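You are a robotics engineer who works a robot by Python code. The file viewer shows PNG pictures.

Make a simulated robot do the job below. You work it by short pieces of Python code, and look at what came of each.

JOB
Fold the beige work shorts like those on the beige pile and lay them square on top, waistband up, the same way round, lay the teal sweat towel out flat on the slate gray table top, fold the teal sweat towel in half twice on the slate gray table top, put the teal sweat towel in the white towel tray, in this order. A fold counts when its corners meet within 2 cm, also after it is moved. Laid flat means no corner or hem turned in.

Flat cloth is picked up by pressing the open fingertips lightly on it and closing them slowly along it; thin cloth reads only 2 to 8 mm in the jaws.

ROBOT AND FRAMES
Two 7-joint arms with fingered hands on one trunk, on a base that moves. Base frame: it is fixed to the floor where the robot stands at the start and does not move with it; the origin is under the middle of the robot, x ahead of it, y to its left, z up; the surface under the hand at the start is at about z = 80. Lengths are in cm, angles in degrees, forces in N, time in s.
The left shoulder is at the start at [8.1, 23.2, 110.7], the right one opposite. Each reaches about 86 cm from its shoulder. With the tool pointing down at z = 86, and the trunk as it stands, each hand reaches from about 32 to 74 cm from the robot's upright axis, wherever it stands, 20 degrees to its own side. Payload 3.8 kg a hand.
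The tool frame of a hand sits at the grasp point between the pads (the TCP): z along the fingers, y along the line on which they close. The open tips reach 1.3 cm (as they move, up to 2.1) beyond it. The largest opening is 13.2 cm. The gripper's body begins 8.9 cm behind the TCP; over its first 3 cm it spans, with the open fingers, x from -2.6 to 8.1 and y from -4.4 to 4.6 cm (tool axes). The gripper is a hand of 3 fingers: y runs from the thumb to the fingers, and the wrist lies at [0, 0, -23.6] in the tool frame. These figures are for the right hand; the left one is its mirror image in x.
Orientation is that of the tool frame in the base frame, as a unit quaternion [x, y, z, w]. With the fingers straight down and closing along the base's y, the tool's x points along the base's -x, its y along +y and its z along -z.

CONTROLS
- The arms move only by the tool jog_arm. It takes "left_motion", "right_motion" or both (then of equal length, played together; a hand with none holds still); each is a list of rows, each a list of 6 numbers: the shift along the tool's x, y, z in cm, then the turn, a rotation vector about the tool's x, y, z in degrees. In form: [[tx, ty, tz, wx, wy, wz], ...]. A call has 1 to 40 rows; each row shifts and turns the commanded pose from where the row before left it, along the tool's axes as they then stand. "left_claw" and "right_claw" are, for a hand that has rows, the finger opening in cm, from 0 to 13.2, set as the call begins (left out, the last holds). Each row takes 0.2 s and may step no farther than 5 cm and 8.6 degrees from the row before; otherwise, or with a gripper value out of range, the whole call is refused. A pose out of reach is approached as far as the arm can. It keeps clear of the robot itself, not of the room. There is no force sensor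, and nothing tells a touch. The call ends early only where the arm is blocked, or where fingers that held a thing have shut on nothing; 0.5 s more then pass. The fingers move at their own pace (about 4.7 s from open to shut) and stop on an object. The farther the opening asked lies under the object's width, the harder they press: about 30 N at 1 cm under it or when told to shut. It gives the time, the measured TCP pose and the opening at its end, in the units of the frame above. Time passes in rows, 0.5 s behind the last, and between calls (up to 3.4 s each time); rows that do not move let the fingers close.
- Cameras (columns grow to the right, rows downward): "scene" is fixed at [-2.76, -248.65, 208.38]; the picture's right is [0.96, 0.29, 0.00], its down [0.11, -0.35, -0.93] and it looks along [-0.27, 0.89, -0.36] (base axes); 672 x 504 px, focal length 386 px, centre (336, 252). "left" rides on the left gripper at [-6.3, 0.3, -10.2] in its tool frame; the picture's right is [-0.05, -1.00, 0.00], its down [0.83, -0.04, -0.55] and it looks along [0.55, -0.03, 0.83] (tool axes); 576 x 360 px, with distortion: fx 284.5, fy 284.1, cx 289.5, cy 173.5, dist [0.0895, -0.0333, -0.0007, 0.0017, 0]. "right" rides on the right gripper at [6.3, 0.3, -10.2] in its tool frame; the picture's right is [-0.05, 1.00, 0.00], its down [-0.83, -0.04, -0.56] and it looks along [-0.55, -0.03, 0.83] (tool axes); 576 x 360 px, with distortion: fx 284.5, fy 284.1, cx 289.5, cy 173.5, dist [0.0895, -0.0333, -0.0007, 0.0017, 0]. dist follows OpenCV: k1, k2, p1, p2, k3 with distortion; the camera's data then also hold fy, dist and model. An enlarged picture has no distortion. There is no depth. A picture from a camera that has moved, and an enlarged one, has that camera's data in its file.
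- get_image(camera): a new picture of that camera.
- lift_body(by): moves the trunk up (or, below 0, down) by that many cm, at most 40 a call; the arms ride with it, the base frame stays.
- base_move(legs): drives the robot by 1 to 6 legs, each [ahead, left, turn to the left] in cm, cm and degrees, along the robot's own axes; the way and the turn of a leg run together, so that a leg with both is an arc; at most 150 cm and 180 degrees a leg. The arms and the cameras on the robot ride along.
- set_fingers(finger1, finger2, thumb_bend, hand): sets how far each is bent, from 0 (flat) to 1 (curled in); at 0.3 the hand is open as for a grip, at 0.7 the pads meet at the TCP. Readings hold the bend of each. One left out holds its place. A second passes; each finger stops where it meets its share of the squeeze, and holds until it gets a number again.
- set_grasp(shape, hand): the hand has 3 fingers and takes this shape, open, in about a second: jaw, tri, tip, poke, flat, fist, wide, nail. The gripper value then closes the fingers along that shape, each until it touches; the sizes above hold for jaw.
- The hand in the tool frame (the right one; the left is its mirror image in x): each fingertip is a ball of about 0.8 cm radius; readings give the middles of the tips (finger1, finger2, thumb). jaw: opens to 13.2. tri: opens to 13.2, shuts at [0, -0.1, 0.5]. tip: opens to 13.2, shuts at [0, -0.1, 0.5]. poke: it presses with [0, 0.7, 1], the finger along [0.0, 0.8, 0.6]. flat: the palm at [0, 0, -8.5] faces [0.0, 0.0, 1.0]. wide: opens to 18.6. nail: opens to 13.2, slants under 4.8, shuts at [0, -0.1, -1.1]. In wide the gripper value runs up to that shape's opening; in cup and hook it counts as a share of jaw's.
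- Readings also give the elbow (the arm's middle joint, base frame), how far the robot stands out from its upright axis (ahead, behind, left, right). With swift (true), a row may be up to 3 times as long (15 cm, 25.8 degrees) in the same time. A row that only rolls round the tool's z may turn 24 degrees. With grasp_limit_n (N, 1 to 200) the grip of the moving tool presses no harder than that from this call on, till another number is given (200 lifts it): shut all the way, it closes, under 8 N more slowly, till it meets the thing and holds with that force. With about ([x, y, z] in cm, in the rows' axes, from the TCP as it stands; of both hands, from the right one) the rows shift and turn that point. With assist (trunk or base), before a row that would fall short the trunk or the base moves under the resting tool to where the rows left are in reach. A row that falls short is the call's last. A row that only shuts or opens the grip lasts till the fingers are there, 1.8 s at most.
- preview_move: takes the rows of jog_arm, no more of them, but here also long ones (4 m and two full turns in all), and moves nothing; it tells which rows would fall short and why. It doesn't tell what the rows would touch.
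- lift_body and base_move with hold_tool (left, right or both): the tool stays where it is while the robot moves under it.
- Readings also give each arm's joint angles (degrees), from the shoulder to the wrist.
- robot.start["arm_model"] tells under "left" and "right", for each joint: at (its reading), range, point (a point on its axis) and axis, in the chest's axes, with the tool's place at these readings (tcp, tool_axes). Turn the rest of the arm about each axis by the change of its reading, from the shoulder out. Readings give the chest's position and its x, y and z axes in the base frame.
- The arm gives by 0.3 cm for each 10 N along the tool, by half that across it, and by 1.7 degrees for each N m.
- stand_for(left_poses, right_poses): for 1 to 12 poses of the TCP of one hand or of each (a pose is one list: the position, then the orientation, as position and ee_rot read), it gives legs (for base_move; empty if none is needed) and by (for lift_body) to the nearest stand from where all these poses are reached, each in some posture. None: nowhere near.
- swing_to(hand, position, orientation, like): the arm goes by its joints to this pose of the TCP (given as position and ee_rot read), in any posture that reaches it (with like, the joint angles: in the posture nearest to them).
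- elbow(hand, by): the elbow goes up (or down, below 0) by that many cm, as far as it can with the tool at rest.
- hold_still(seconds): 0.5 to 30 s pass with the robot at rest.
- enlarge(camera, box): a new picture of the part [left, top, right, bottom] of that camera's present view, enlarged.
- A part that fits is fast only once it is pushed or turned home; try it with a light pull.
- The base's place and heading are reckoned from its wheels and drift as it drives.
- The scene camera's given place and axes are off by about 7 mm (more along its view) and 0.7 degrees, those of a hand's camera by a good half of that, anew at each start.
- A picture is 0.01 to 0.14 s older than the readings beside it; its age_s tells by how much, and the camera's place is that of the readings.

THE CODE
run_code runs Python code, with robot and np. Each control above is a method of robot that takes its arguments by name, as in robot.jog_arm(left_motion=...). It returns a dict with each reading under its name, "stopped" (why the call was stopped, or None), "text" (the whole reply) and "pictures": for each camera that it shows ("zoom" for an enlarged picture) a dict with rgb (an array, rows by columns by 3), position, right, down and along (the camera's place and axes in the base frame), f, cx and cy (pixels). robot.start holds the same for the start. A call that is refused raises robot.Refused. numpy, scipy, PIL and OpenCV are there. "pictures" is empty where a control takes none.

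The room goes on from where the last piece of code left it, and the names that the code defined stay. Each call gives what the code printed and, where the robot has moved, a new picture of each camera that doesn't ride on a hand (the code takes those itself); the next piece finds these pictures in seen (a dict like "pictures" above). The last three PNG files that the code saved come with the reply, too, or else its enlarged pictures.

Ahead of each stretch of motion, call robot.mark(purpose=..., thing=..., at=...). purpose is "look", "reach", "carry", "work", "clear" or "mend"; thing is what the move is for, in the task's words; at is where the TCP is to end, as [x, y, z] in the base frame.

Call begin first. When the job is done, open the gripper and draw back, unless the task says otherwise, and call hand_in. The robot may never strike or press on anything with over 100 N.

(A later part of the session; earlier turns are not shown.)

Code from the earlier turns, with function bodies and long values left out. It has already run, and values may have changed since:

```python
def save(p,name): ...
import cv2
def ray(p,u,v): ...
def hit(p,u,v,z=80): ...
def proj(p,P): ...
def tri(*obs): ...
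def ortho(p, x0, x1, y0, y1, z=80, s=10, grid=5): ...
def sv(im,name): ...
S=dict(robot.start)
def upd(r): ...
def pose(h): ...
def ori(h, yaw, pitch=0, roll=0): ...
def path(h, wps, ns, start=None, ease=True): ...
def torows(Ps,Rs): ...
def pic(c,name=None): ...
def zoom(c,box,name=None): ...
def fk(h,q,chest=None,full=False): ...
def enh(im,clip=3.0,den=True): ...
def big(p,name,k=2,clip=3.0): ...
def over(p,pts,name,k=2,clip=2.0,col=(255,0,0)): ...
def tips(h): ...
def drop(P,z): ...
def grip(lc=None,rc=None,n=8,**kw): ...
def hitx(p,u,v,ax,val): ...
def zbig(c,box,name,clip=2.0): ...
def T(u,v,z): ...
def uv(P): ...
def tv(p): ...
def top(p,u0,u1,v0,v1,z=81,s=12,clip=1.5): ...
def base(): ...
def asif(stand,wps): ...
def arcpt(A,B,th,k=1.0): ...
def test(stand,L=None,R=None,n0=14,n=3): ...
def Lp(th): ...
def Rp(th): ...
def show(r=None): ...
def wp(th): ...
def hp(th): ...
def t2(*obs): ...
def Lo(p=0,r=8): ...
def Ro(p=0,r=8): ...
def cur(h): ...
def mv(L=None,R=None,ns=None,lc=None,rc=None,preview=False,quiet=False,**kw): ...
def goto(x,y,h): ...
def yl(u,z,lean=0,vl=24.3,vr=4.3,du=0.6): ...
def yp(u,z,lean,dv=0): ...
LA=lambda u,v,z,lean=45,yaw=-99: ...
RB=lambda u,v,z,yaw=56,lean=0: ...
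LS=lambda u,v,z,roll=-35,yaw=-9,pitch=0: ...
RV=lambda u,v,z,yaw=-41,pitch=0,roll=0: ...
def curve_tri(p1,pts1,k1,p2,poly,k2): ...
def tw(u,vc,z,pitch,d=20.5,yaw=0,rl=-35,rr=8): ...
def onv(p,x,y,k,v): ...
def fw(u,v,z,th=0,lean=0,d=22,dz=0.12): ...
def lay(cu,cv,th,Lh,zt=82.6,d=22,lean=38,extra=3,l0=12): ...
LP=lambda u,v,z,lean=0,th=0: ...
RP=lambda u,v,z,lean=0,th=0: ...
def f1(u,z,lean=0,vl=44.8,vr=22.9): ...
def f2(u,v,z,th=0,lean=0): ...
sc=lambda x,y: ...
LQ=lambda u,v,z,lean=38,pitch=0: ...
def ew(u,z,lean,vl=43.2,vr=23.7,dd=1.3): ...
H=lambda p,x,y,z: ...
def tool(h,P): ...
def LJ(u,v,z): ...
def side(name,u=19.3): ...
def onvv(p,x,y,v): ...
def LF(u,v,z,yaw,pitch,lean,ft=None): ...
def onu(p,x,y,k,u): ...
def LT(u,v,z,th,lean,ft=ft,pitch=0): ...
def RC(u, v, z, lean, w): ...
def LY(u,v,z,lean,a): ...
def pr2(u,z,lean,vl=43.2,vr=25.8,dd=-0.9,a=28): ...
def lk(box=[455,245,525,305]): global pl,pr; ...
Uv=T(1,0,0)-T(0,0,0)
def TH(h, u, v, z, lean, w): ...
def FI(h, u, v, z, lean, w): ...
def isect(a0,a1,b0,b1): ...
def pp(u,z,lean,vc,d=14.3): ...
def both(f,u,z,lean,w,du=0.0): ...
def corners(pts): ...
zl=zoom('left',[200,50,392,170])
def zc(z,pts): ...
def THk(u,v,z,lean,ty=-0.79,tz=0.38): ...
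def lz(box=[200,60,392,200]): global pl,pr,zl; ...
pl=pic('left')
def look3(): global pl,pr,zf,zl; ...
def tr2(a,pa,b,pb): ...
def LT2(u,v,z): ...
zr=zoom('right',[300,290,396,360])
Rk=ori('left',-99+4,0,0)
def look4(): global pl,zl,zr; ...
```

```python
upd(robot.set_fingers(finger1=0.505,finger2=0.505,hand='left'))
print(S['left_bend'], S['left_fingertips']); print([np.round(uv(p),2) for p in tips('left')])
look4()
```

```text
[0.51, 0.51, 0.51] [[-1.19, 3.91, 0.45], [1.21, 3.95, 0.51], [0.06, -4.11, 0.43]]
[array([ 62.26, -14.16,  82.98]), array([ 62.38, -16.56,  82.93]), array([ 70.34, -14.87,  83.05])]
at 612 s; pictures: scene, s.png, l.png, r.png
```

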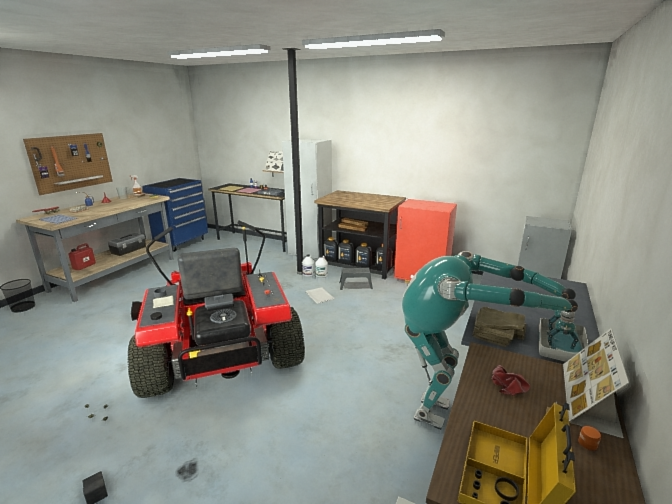

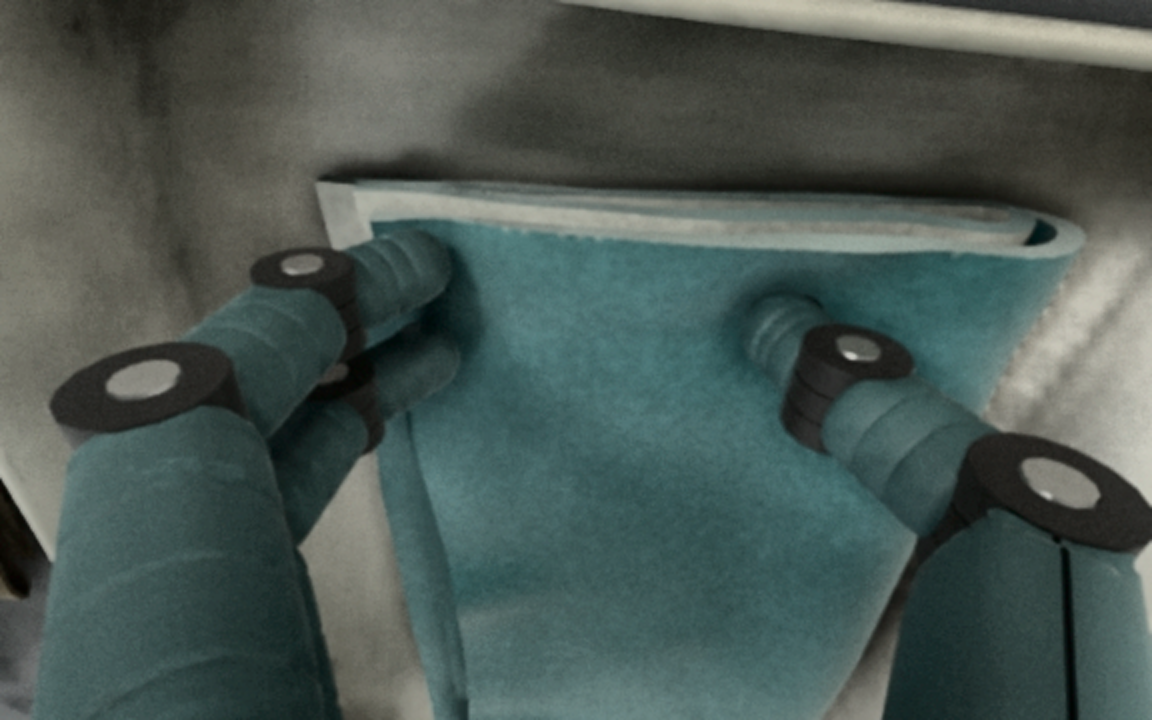

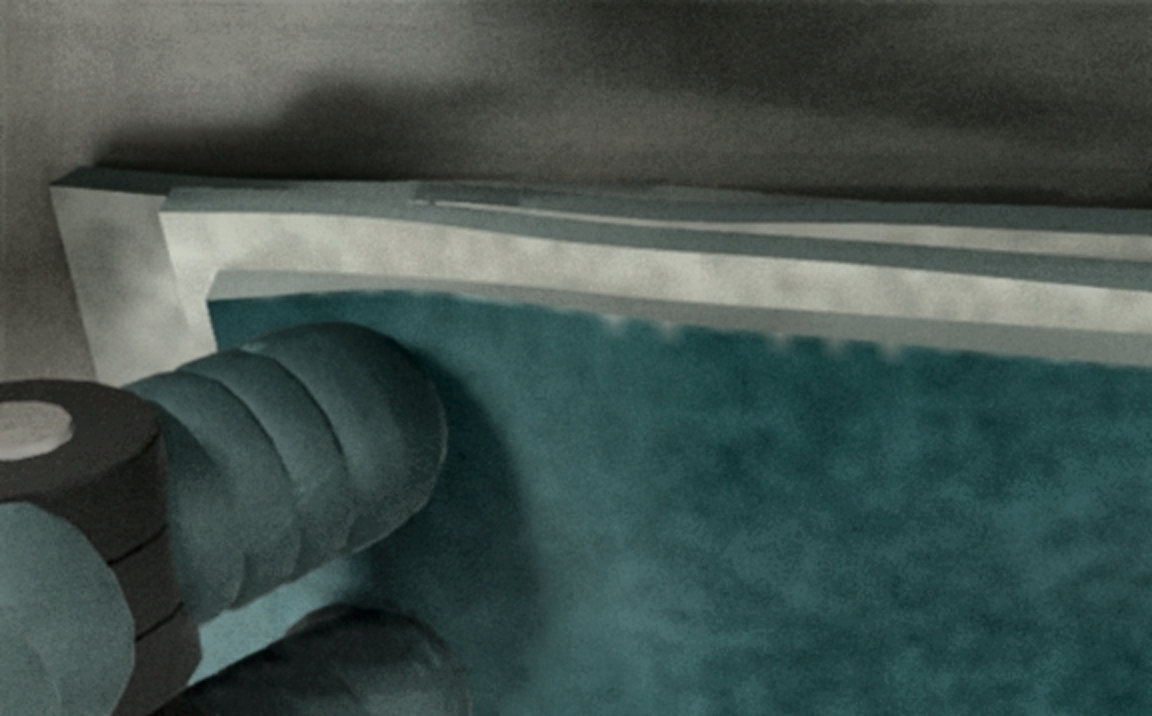

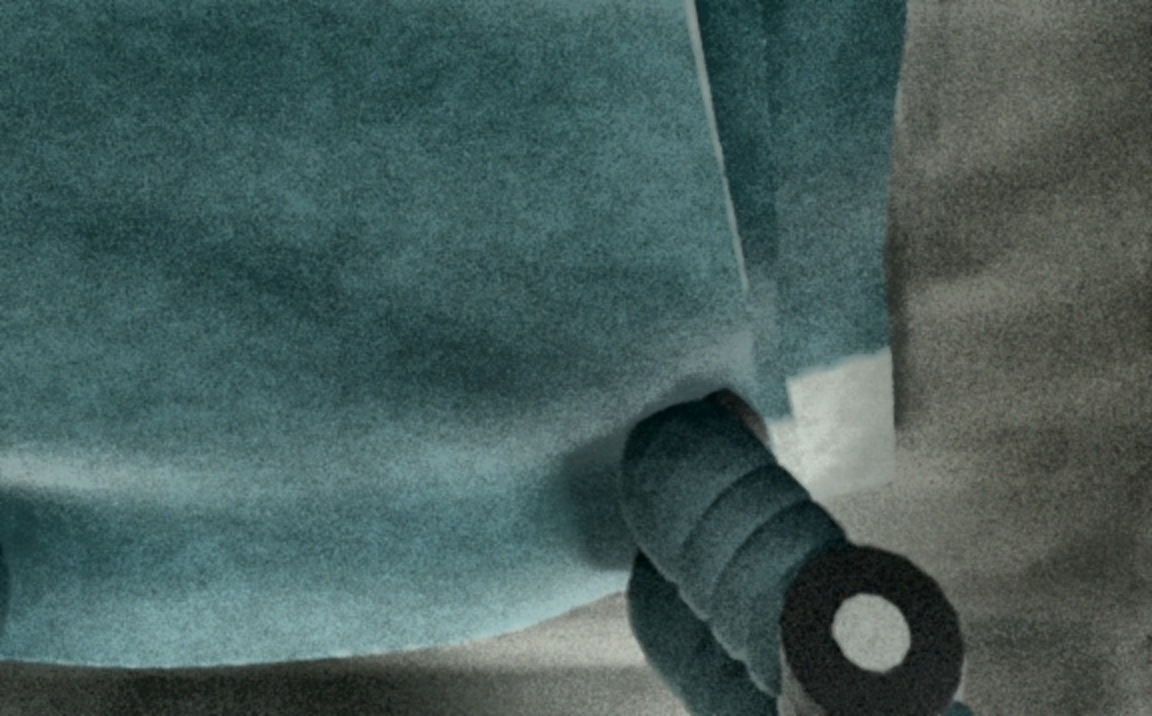

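```python
robot.mark(purpose='clear',thing='teal sweat towel',at=list(map(float,T(65.2,-15.1,88.0))))
mv(L=[(T(66.2,-15.1,85.6),Rk),(T(65.2,-15.1,88.0),Rk)],ns=[3,2])
look4()
zr=zoom('right',[300,290,396,360]); sv(cv2.resize(enh(zr['rgb'],3,False),None,fx=2,fy=2,interpolation=cv2.INTER_CUBIC),'r.png')
zl=zoom('left',[165,45,261,105]); sv(cv2.resize(enh(zl['rgb'],3,False),None,fx=2,fy=2,interpolation=cv2.INTER_CUBIC),'l.png')
```

```text
left uvz [ 65.26 -15.1   87.96] y [-1.   -0.07 -0.01] z [ 0.01 -0.   -1.  ] w 6.72 j [118.3, 25.4, -83.5, 37.9, -80.6, 87.7, 41.2]
right uvz [ 65.92 -32.62  85.04] y [-1.    0.   -0.02] z [ 0.02 -0.   -1.  ] w 8.54 j [120.7, 37.2, -103.4, 49.1, 114.5, -76.0, -146.5]
t 613.1 stopped None base [-4.13, -19.08, -8.8]
at 613 s; pictures: scene, s.png, r.png, l.png
```

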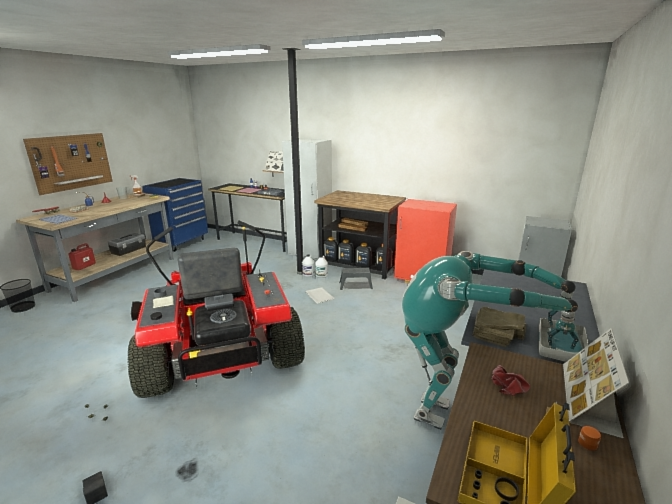

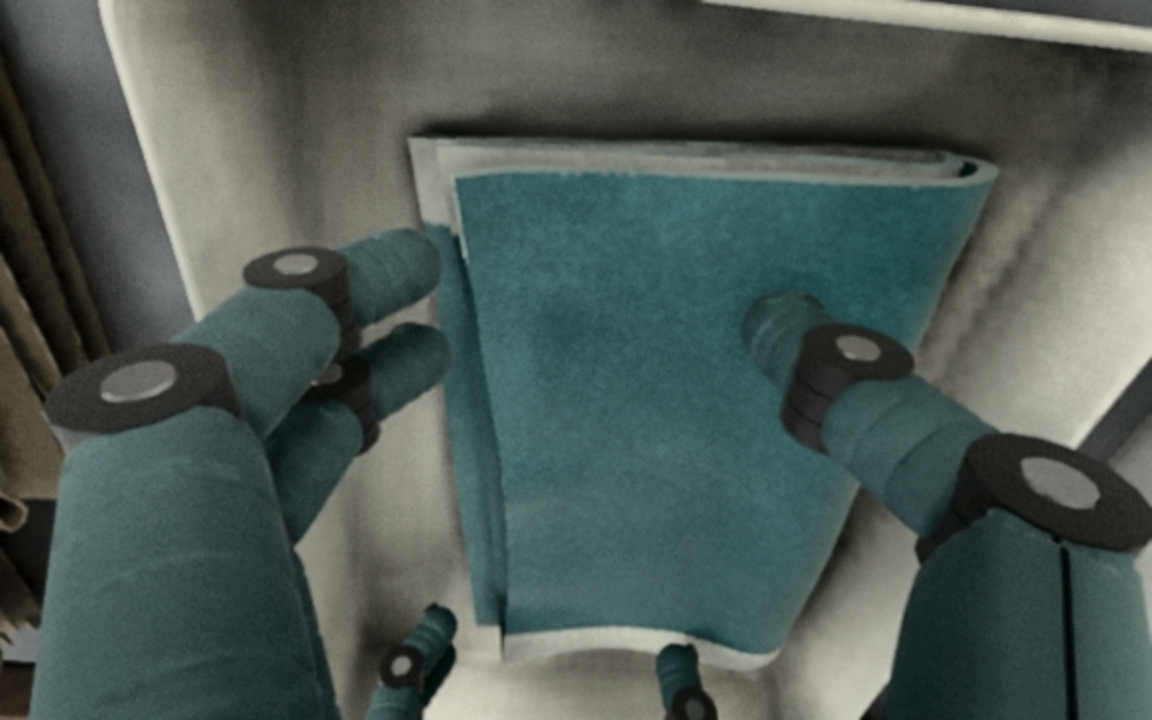

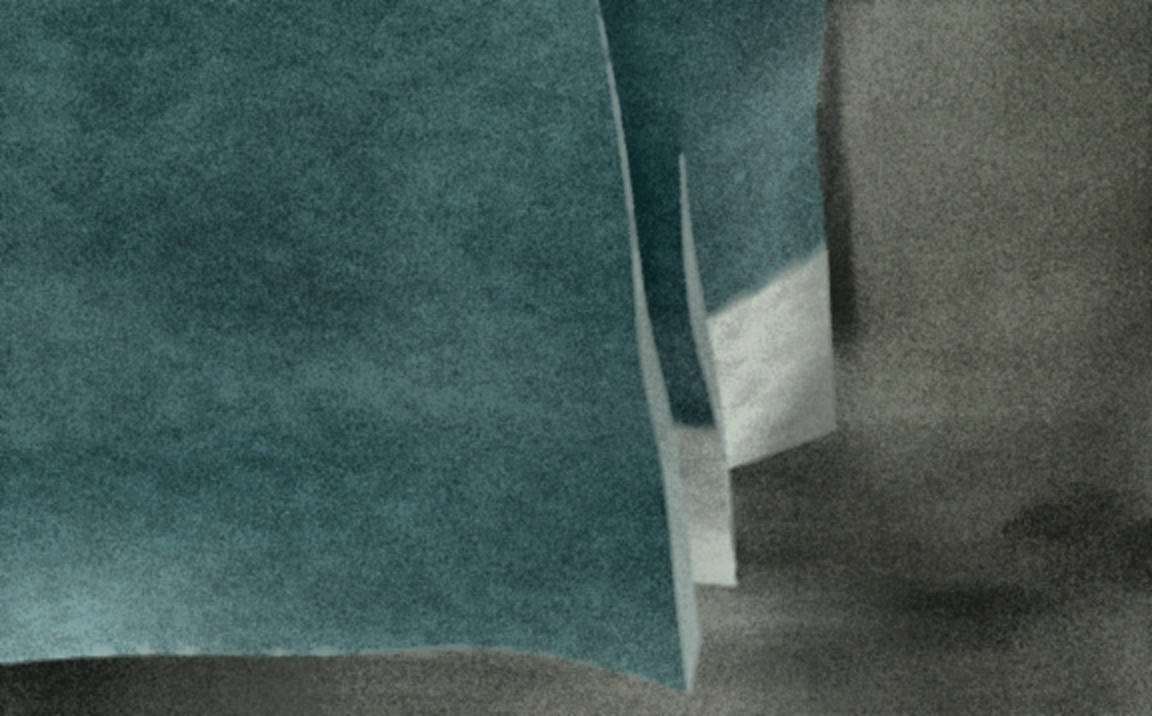

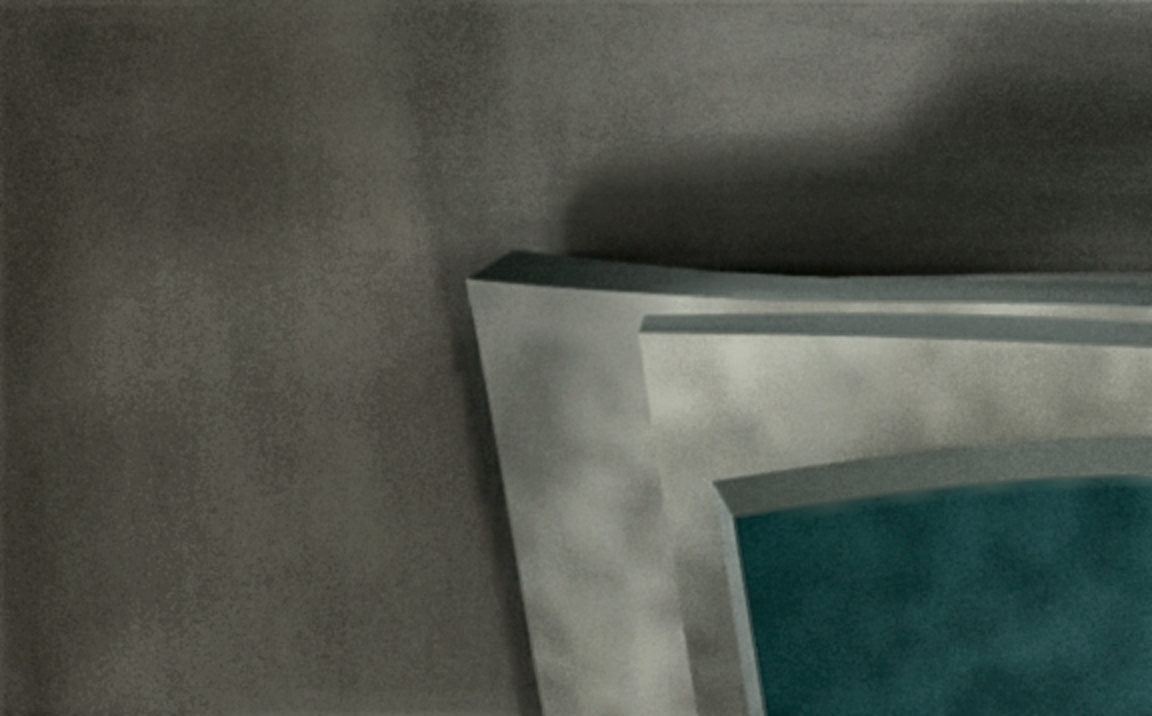

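```python
print('L2');tr2(zl,(468,280),zr,(835,430))
print('L3');tr2(zl,(640,331),zr,(737,586))
print('L4 low');tr2(zl,(714,481),zr,(701,645))
print('L4 top');tr2(zl,(734,517),zr,(688,692))
zs=zbig('scene',[540,320,570,342],'s.png',3)
z3=zoom('left',[200,50,328,130]); sv(cv2.resize(enh(z3['rgb'],4,False),None,fx=2,fy=2,interpolation=cv2.INTER_CUBIC),'l.png')
```

```text
L2
[ 60.43 -13.42  81.66] [ 59.87 -13.46  81.81]
L3
[ 61.44 -13.23  82.81] [ 60.87 -13.27  82.94]
L4 low
[ 61.86 -13.64  83.45] [ 61.3  -13.67  83.56]
L4 top
[ 62.01 -13.66  83.81] [ 61.46 -13.7   83.91]
at 613 s; pictures: s.png, l.png
```

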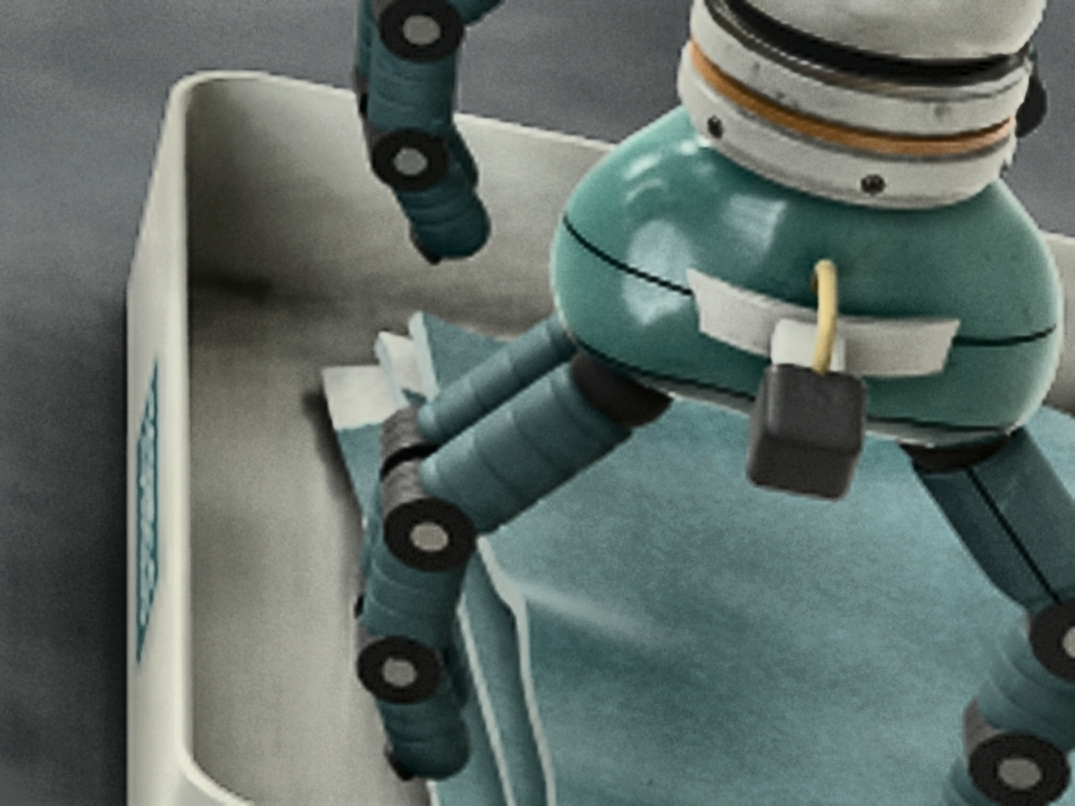

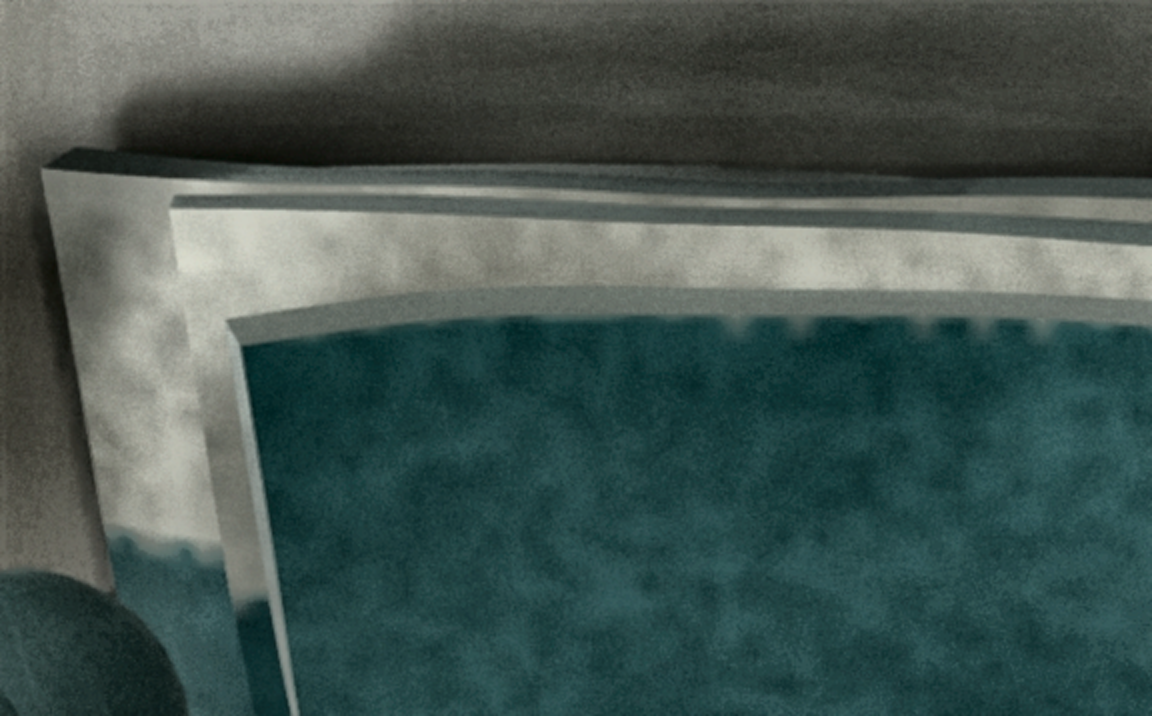

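```python
pL,RL=cur('left'); pR,RR=cur('right')
eL=LP(52,-12,104,8); eR=RP(52,-34,103,8)
robot.mark(purpose='clear',thing='teal sweat towel',at=list(map(float,eL[0])))
mv(L=[(pL+np.array([0,0,6])-Uv*0.8,RL),eL],R=[(pR+np.array([0,0,8])-Uv*0.8,RR),eR],ns=[4,8],lc=11,rc=11)
lk([455,255,615,375])
```

```text
left uvz [ 51.94 -11.92 103.92] y [-0.99  0.01 -0.14] z [ 0.14 -0.   -0.99] w 11.01 j [130.5, 54.3, -76.6, 92.8, -76.3, 94.4, 67.8]
right uvz [ 51.95 -34.   103.05] y [-0.99  0.   -0.14] z [ 0.14 -0.   -0.99] w 10.85 j [144.0, 64.6, -100.0, 98.3, 113.0, -81.8, -120.6]
t 616.4 stopped None base [-4.13, -19.08, -8.8]
at 616 s; pictures: scene, l.png, r.png, s.png
```

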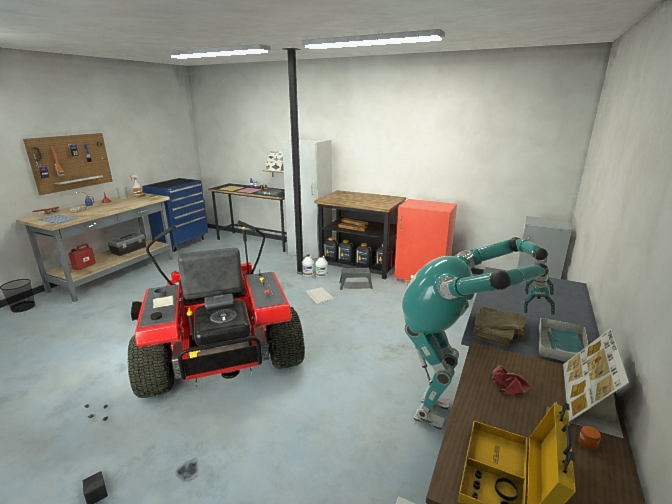

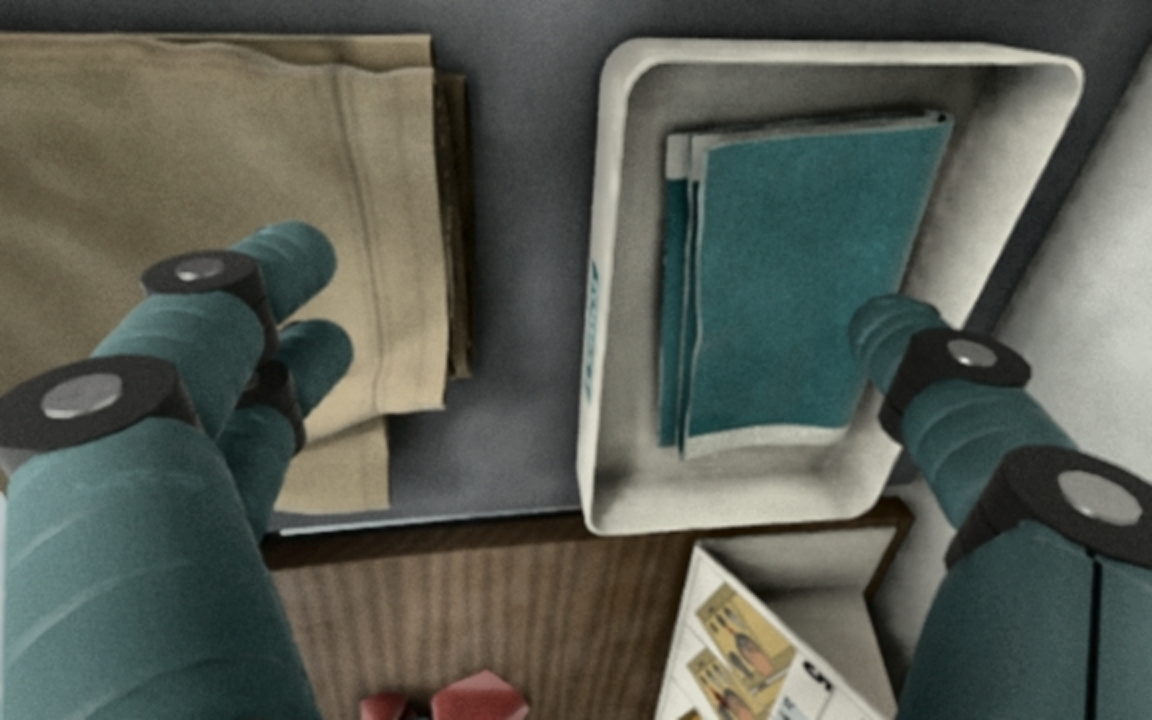

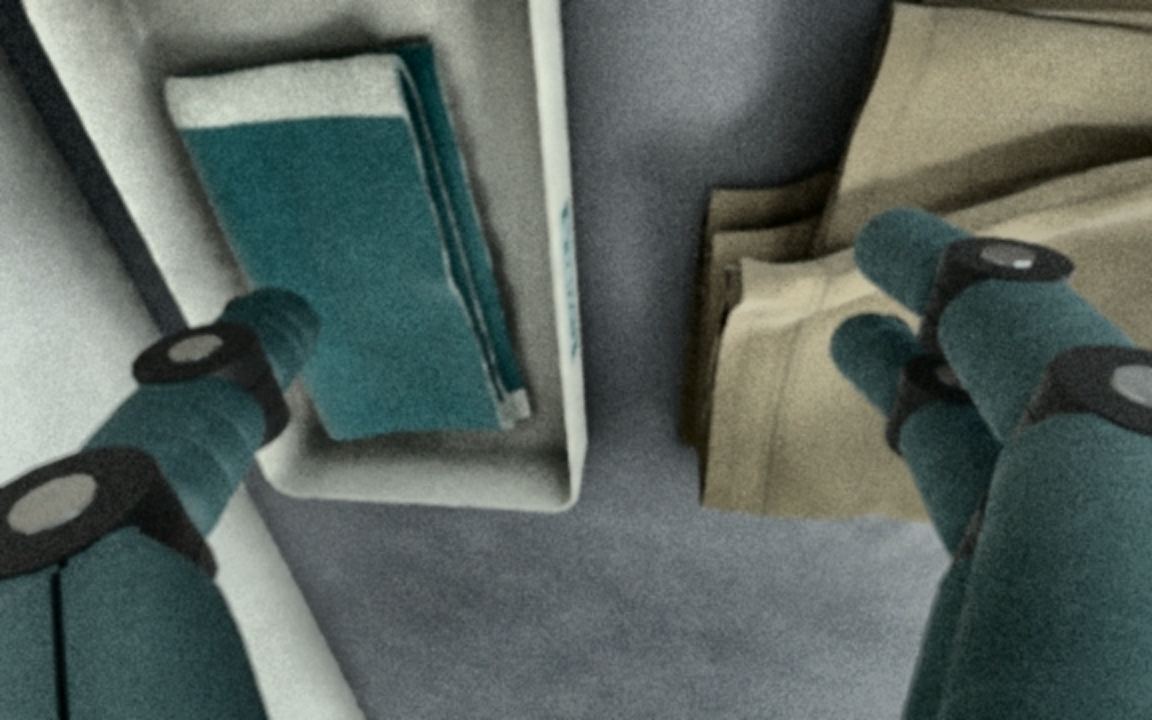

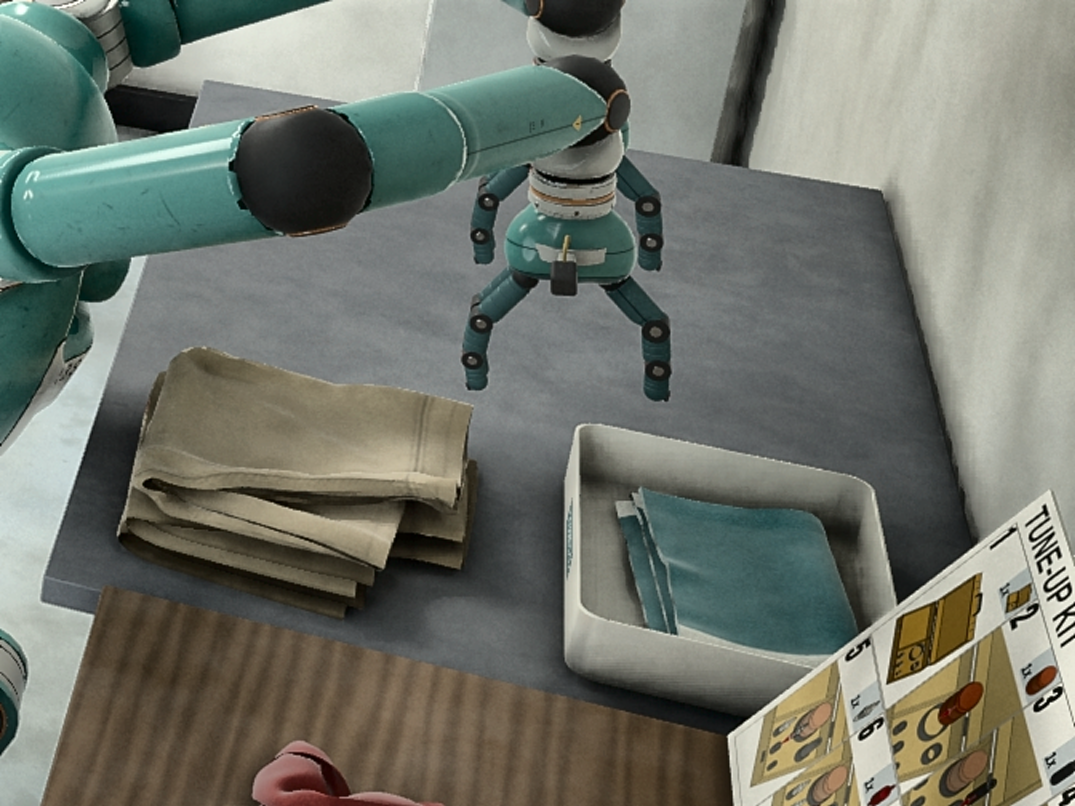

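```python
p0=robot.start['pictures']['scene']['rgb']; p1=pic('scene')['rgb']
a=cv2.resize(p0[230:504,400:672],None,fx=2.4,fy=2.4,interpolation=cv2.INTER_CUBIC); b=cv2.resize(p1[230:504,400:672],None,fx=2.4,fy=2.4,interpolation=cv2.INTER_CUBIC)
sv(np.hstack([a,b]),'r.png')
zs=zbig('scene',[465,298,535,350],'s.png',2)
zl=zoom('left',[315,50,395,100]); sv(cv2.resize(enh(zl['rgb'],3,False),None,fx=2,fy=2,interpolation=cv2.INTER_CUBIC),'l.png')
```

```text
at 616 s; pictures: r.png, s.png, l.png
```

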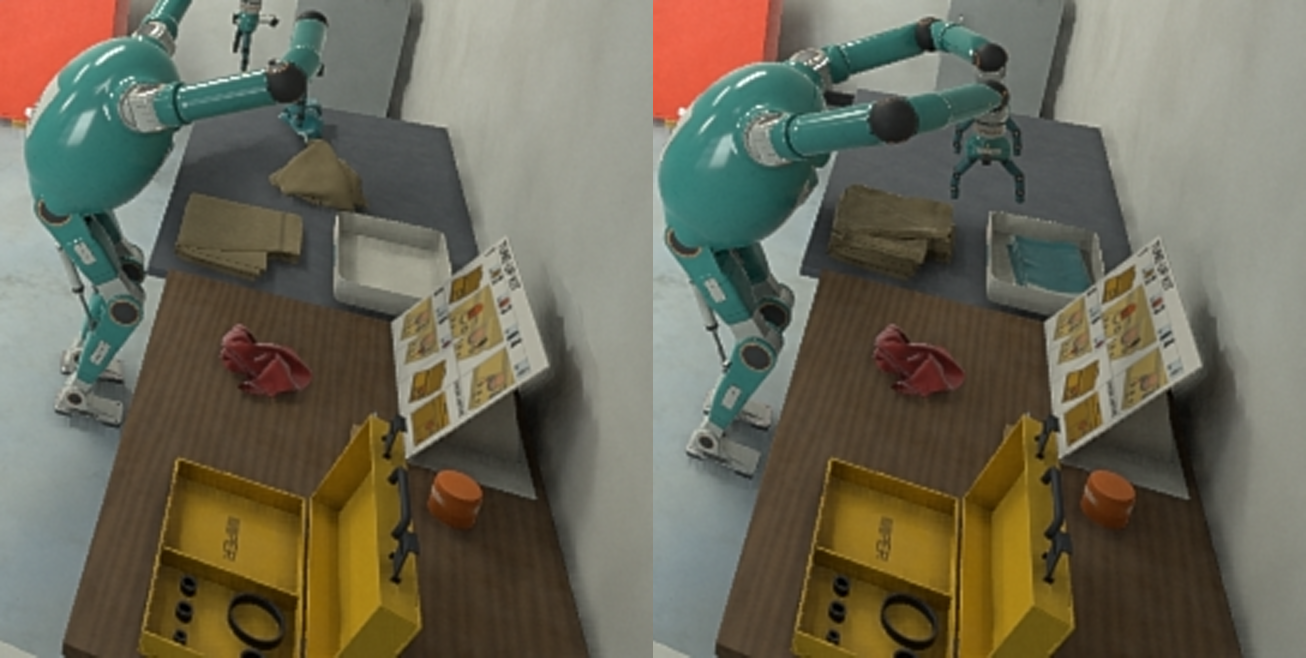

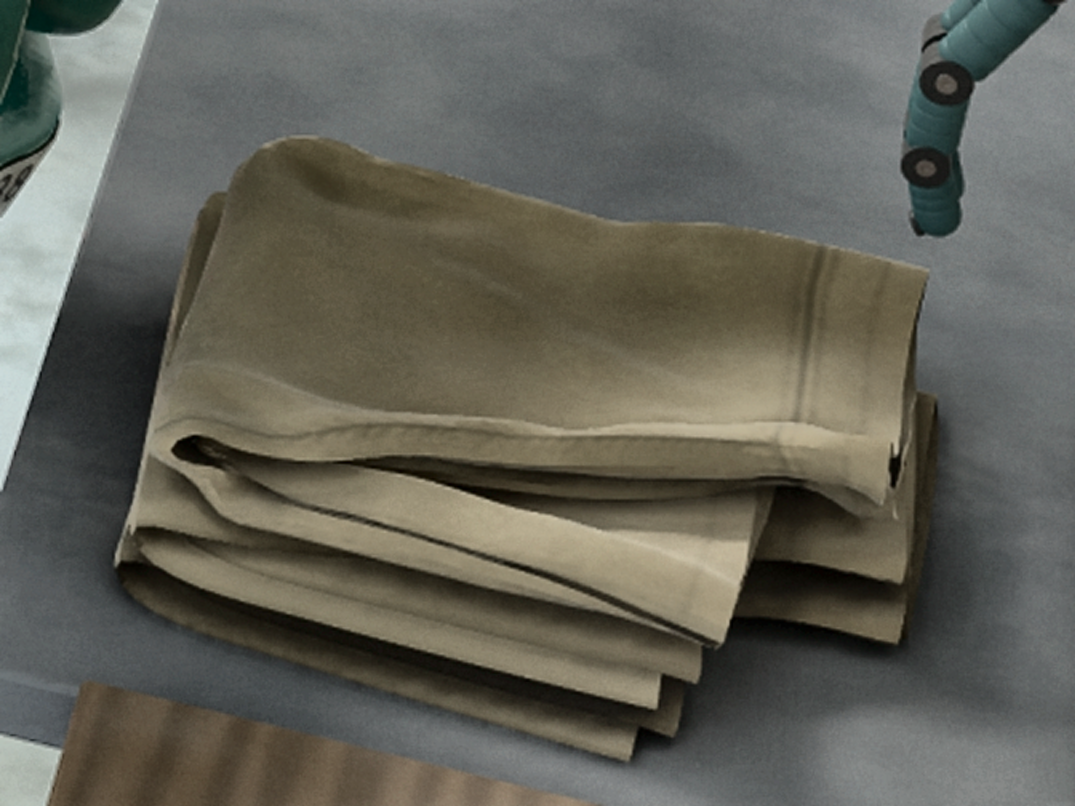

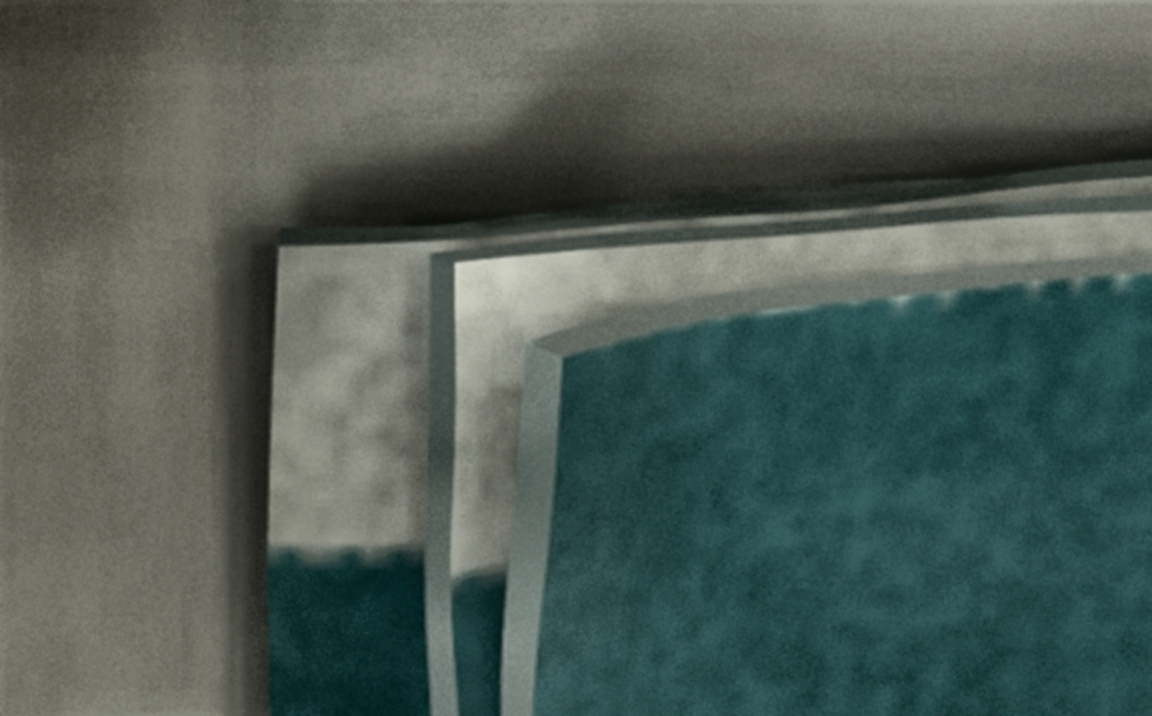

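Request:
hand_in()

```text
Handed in.
```

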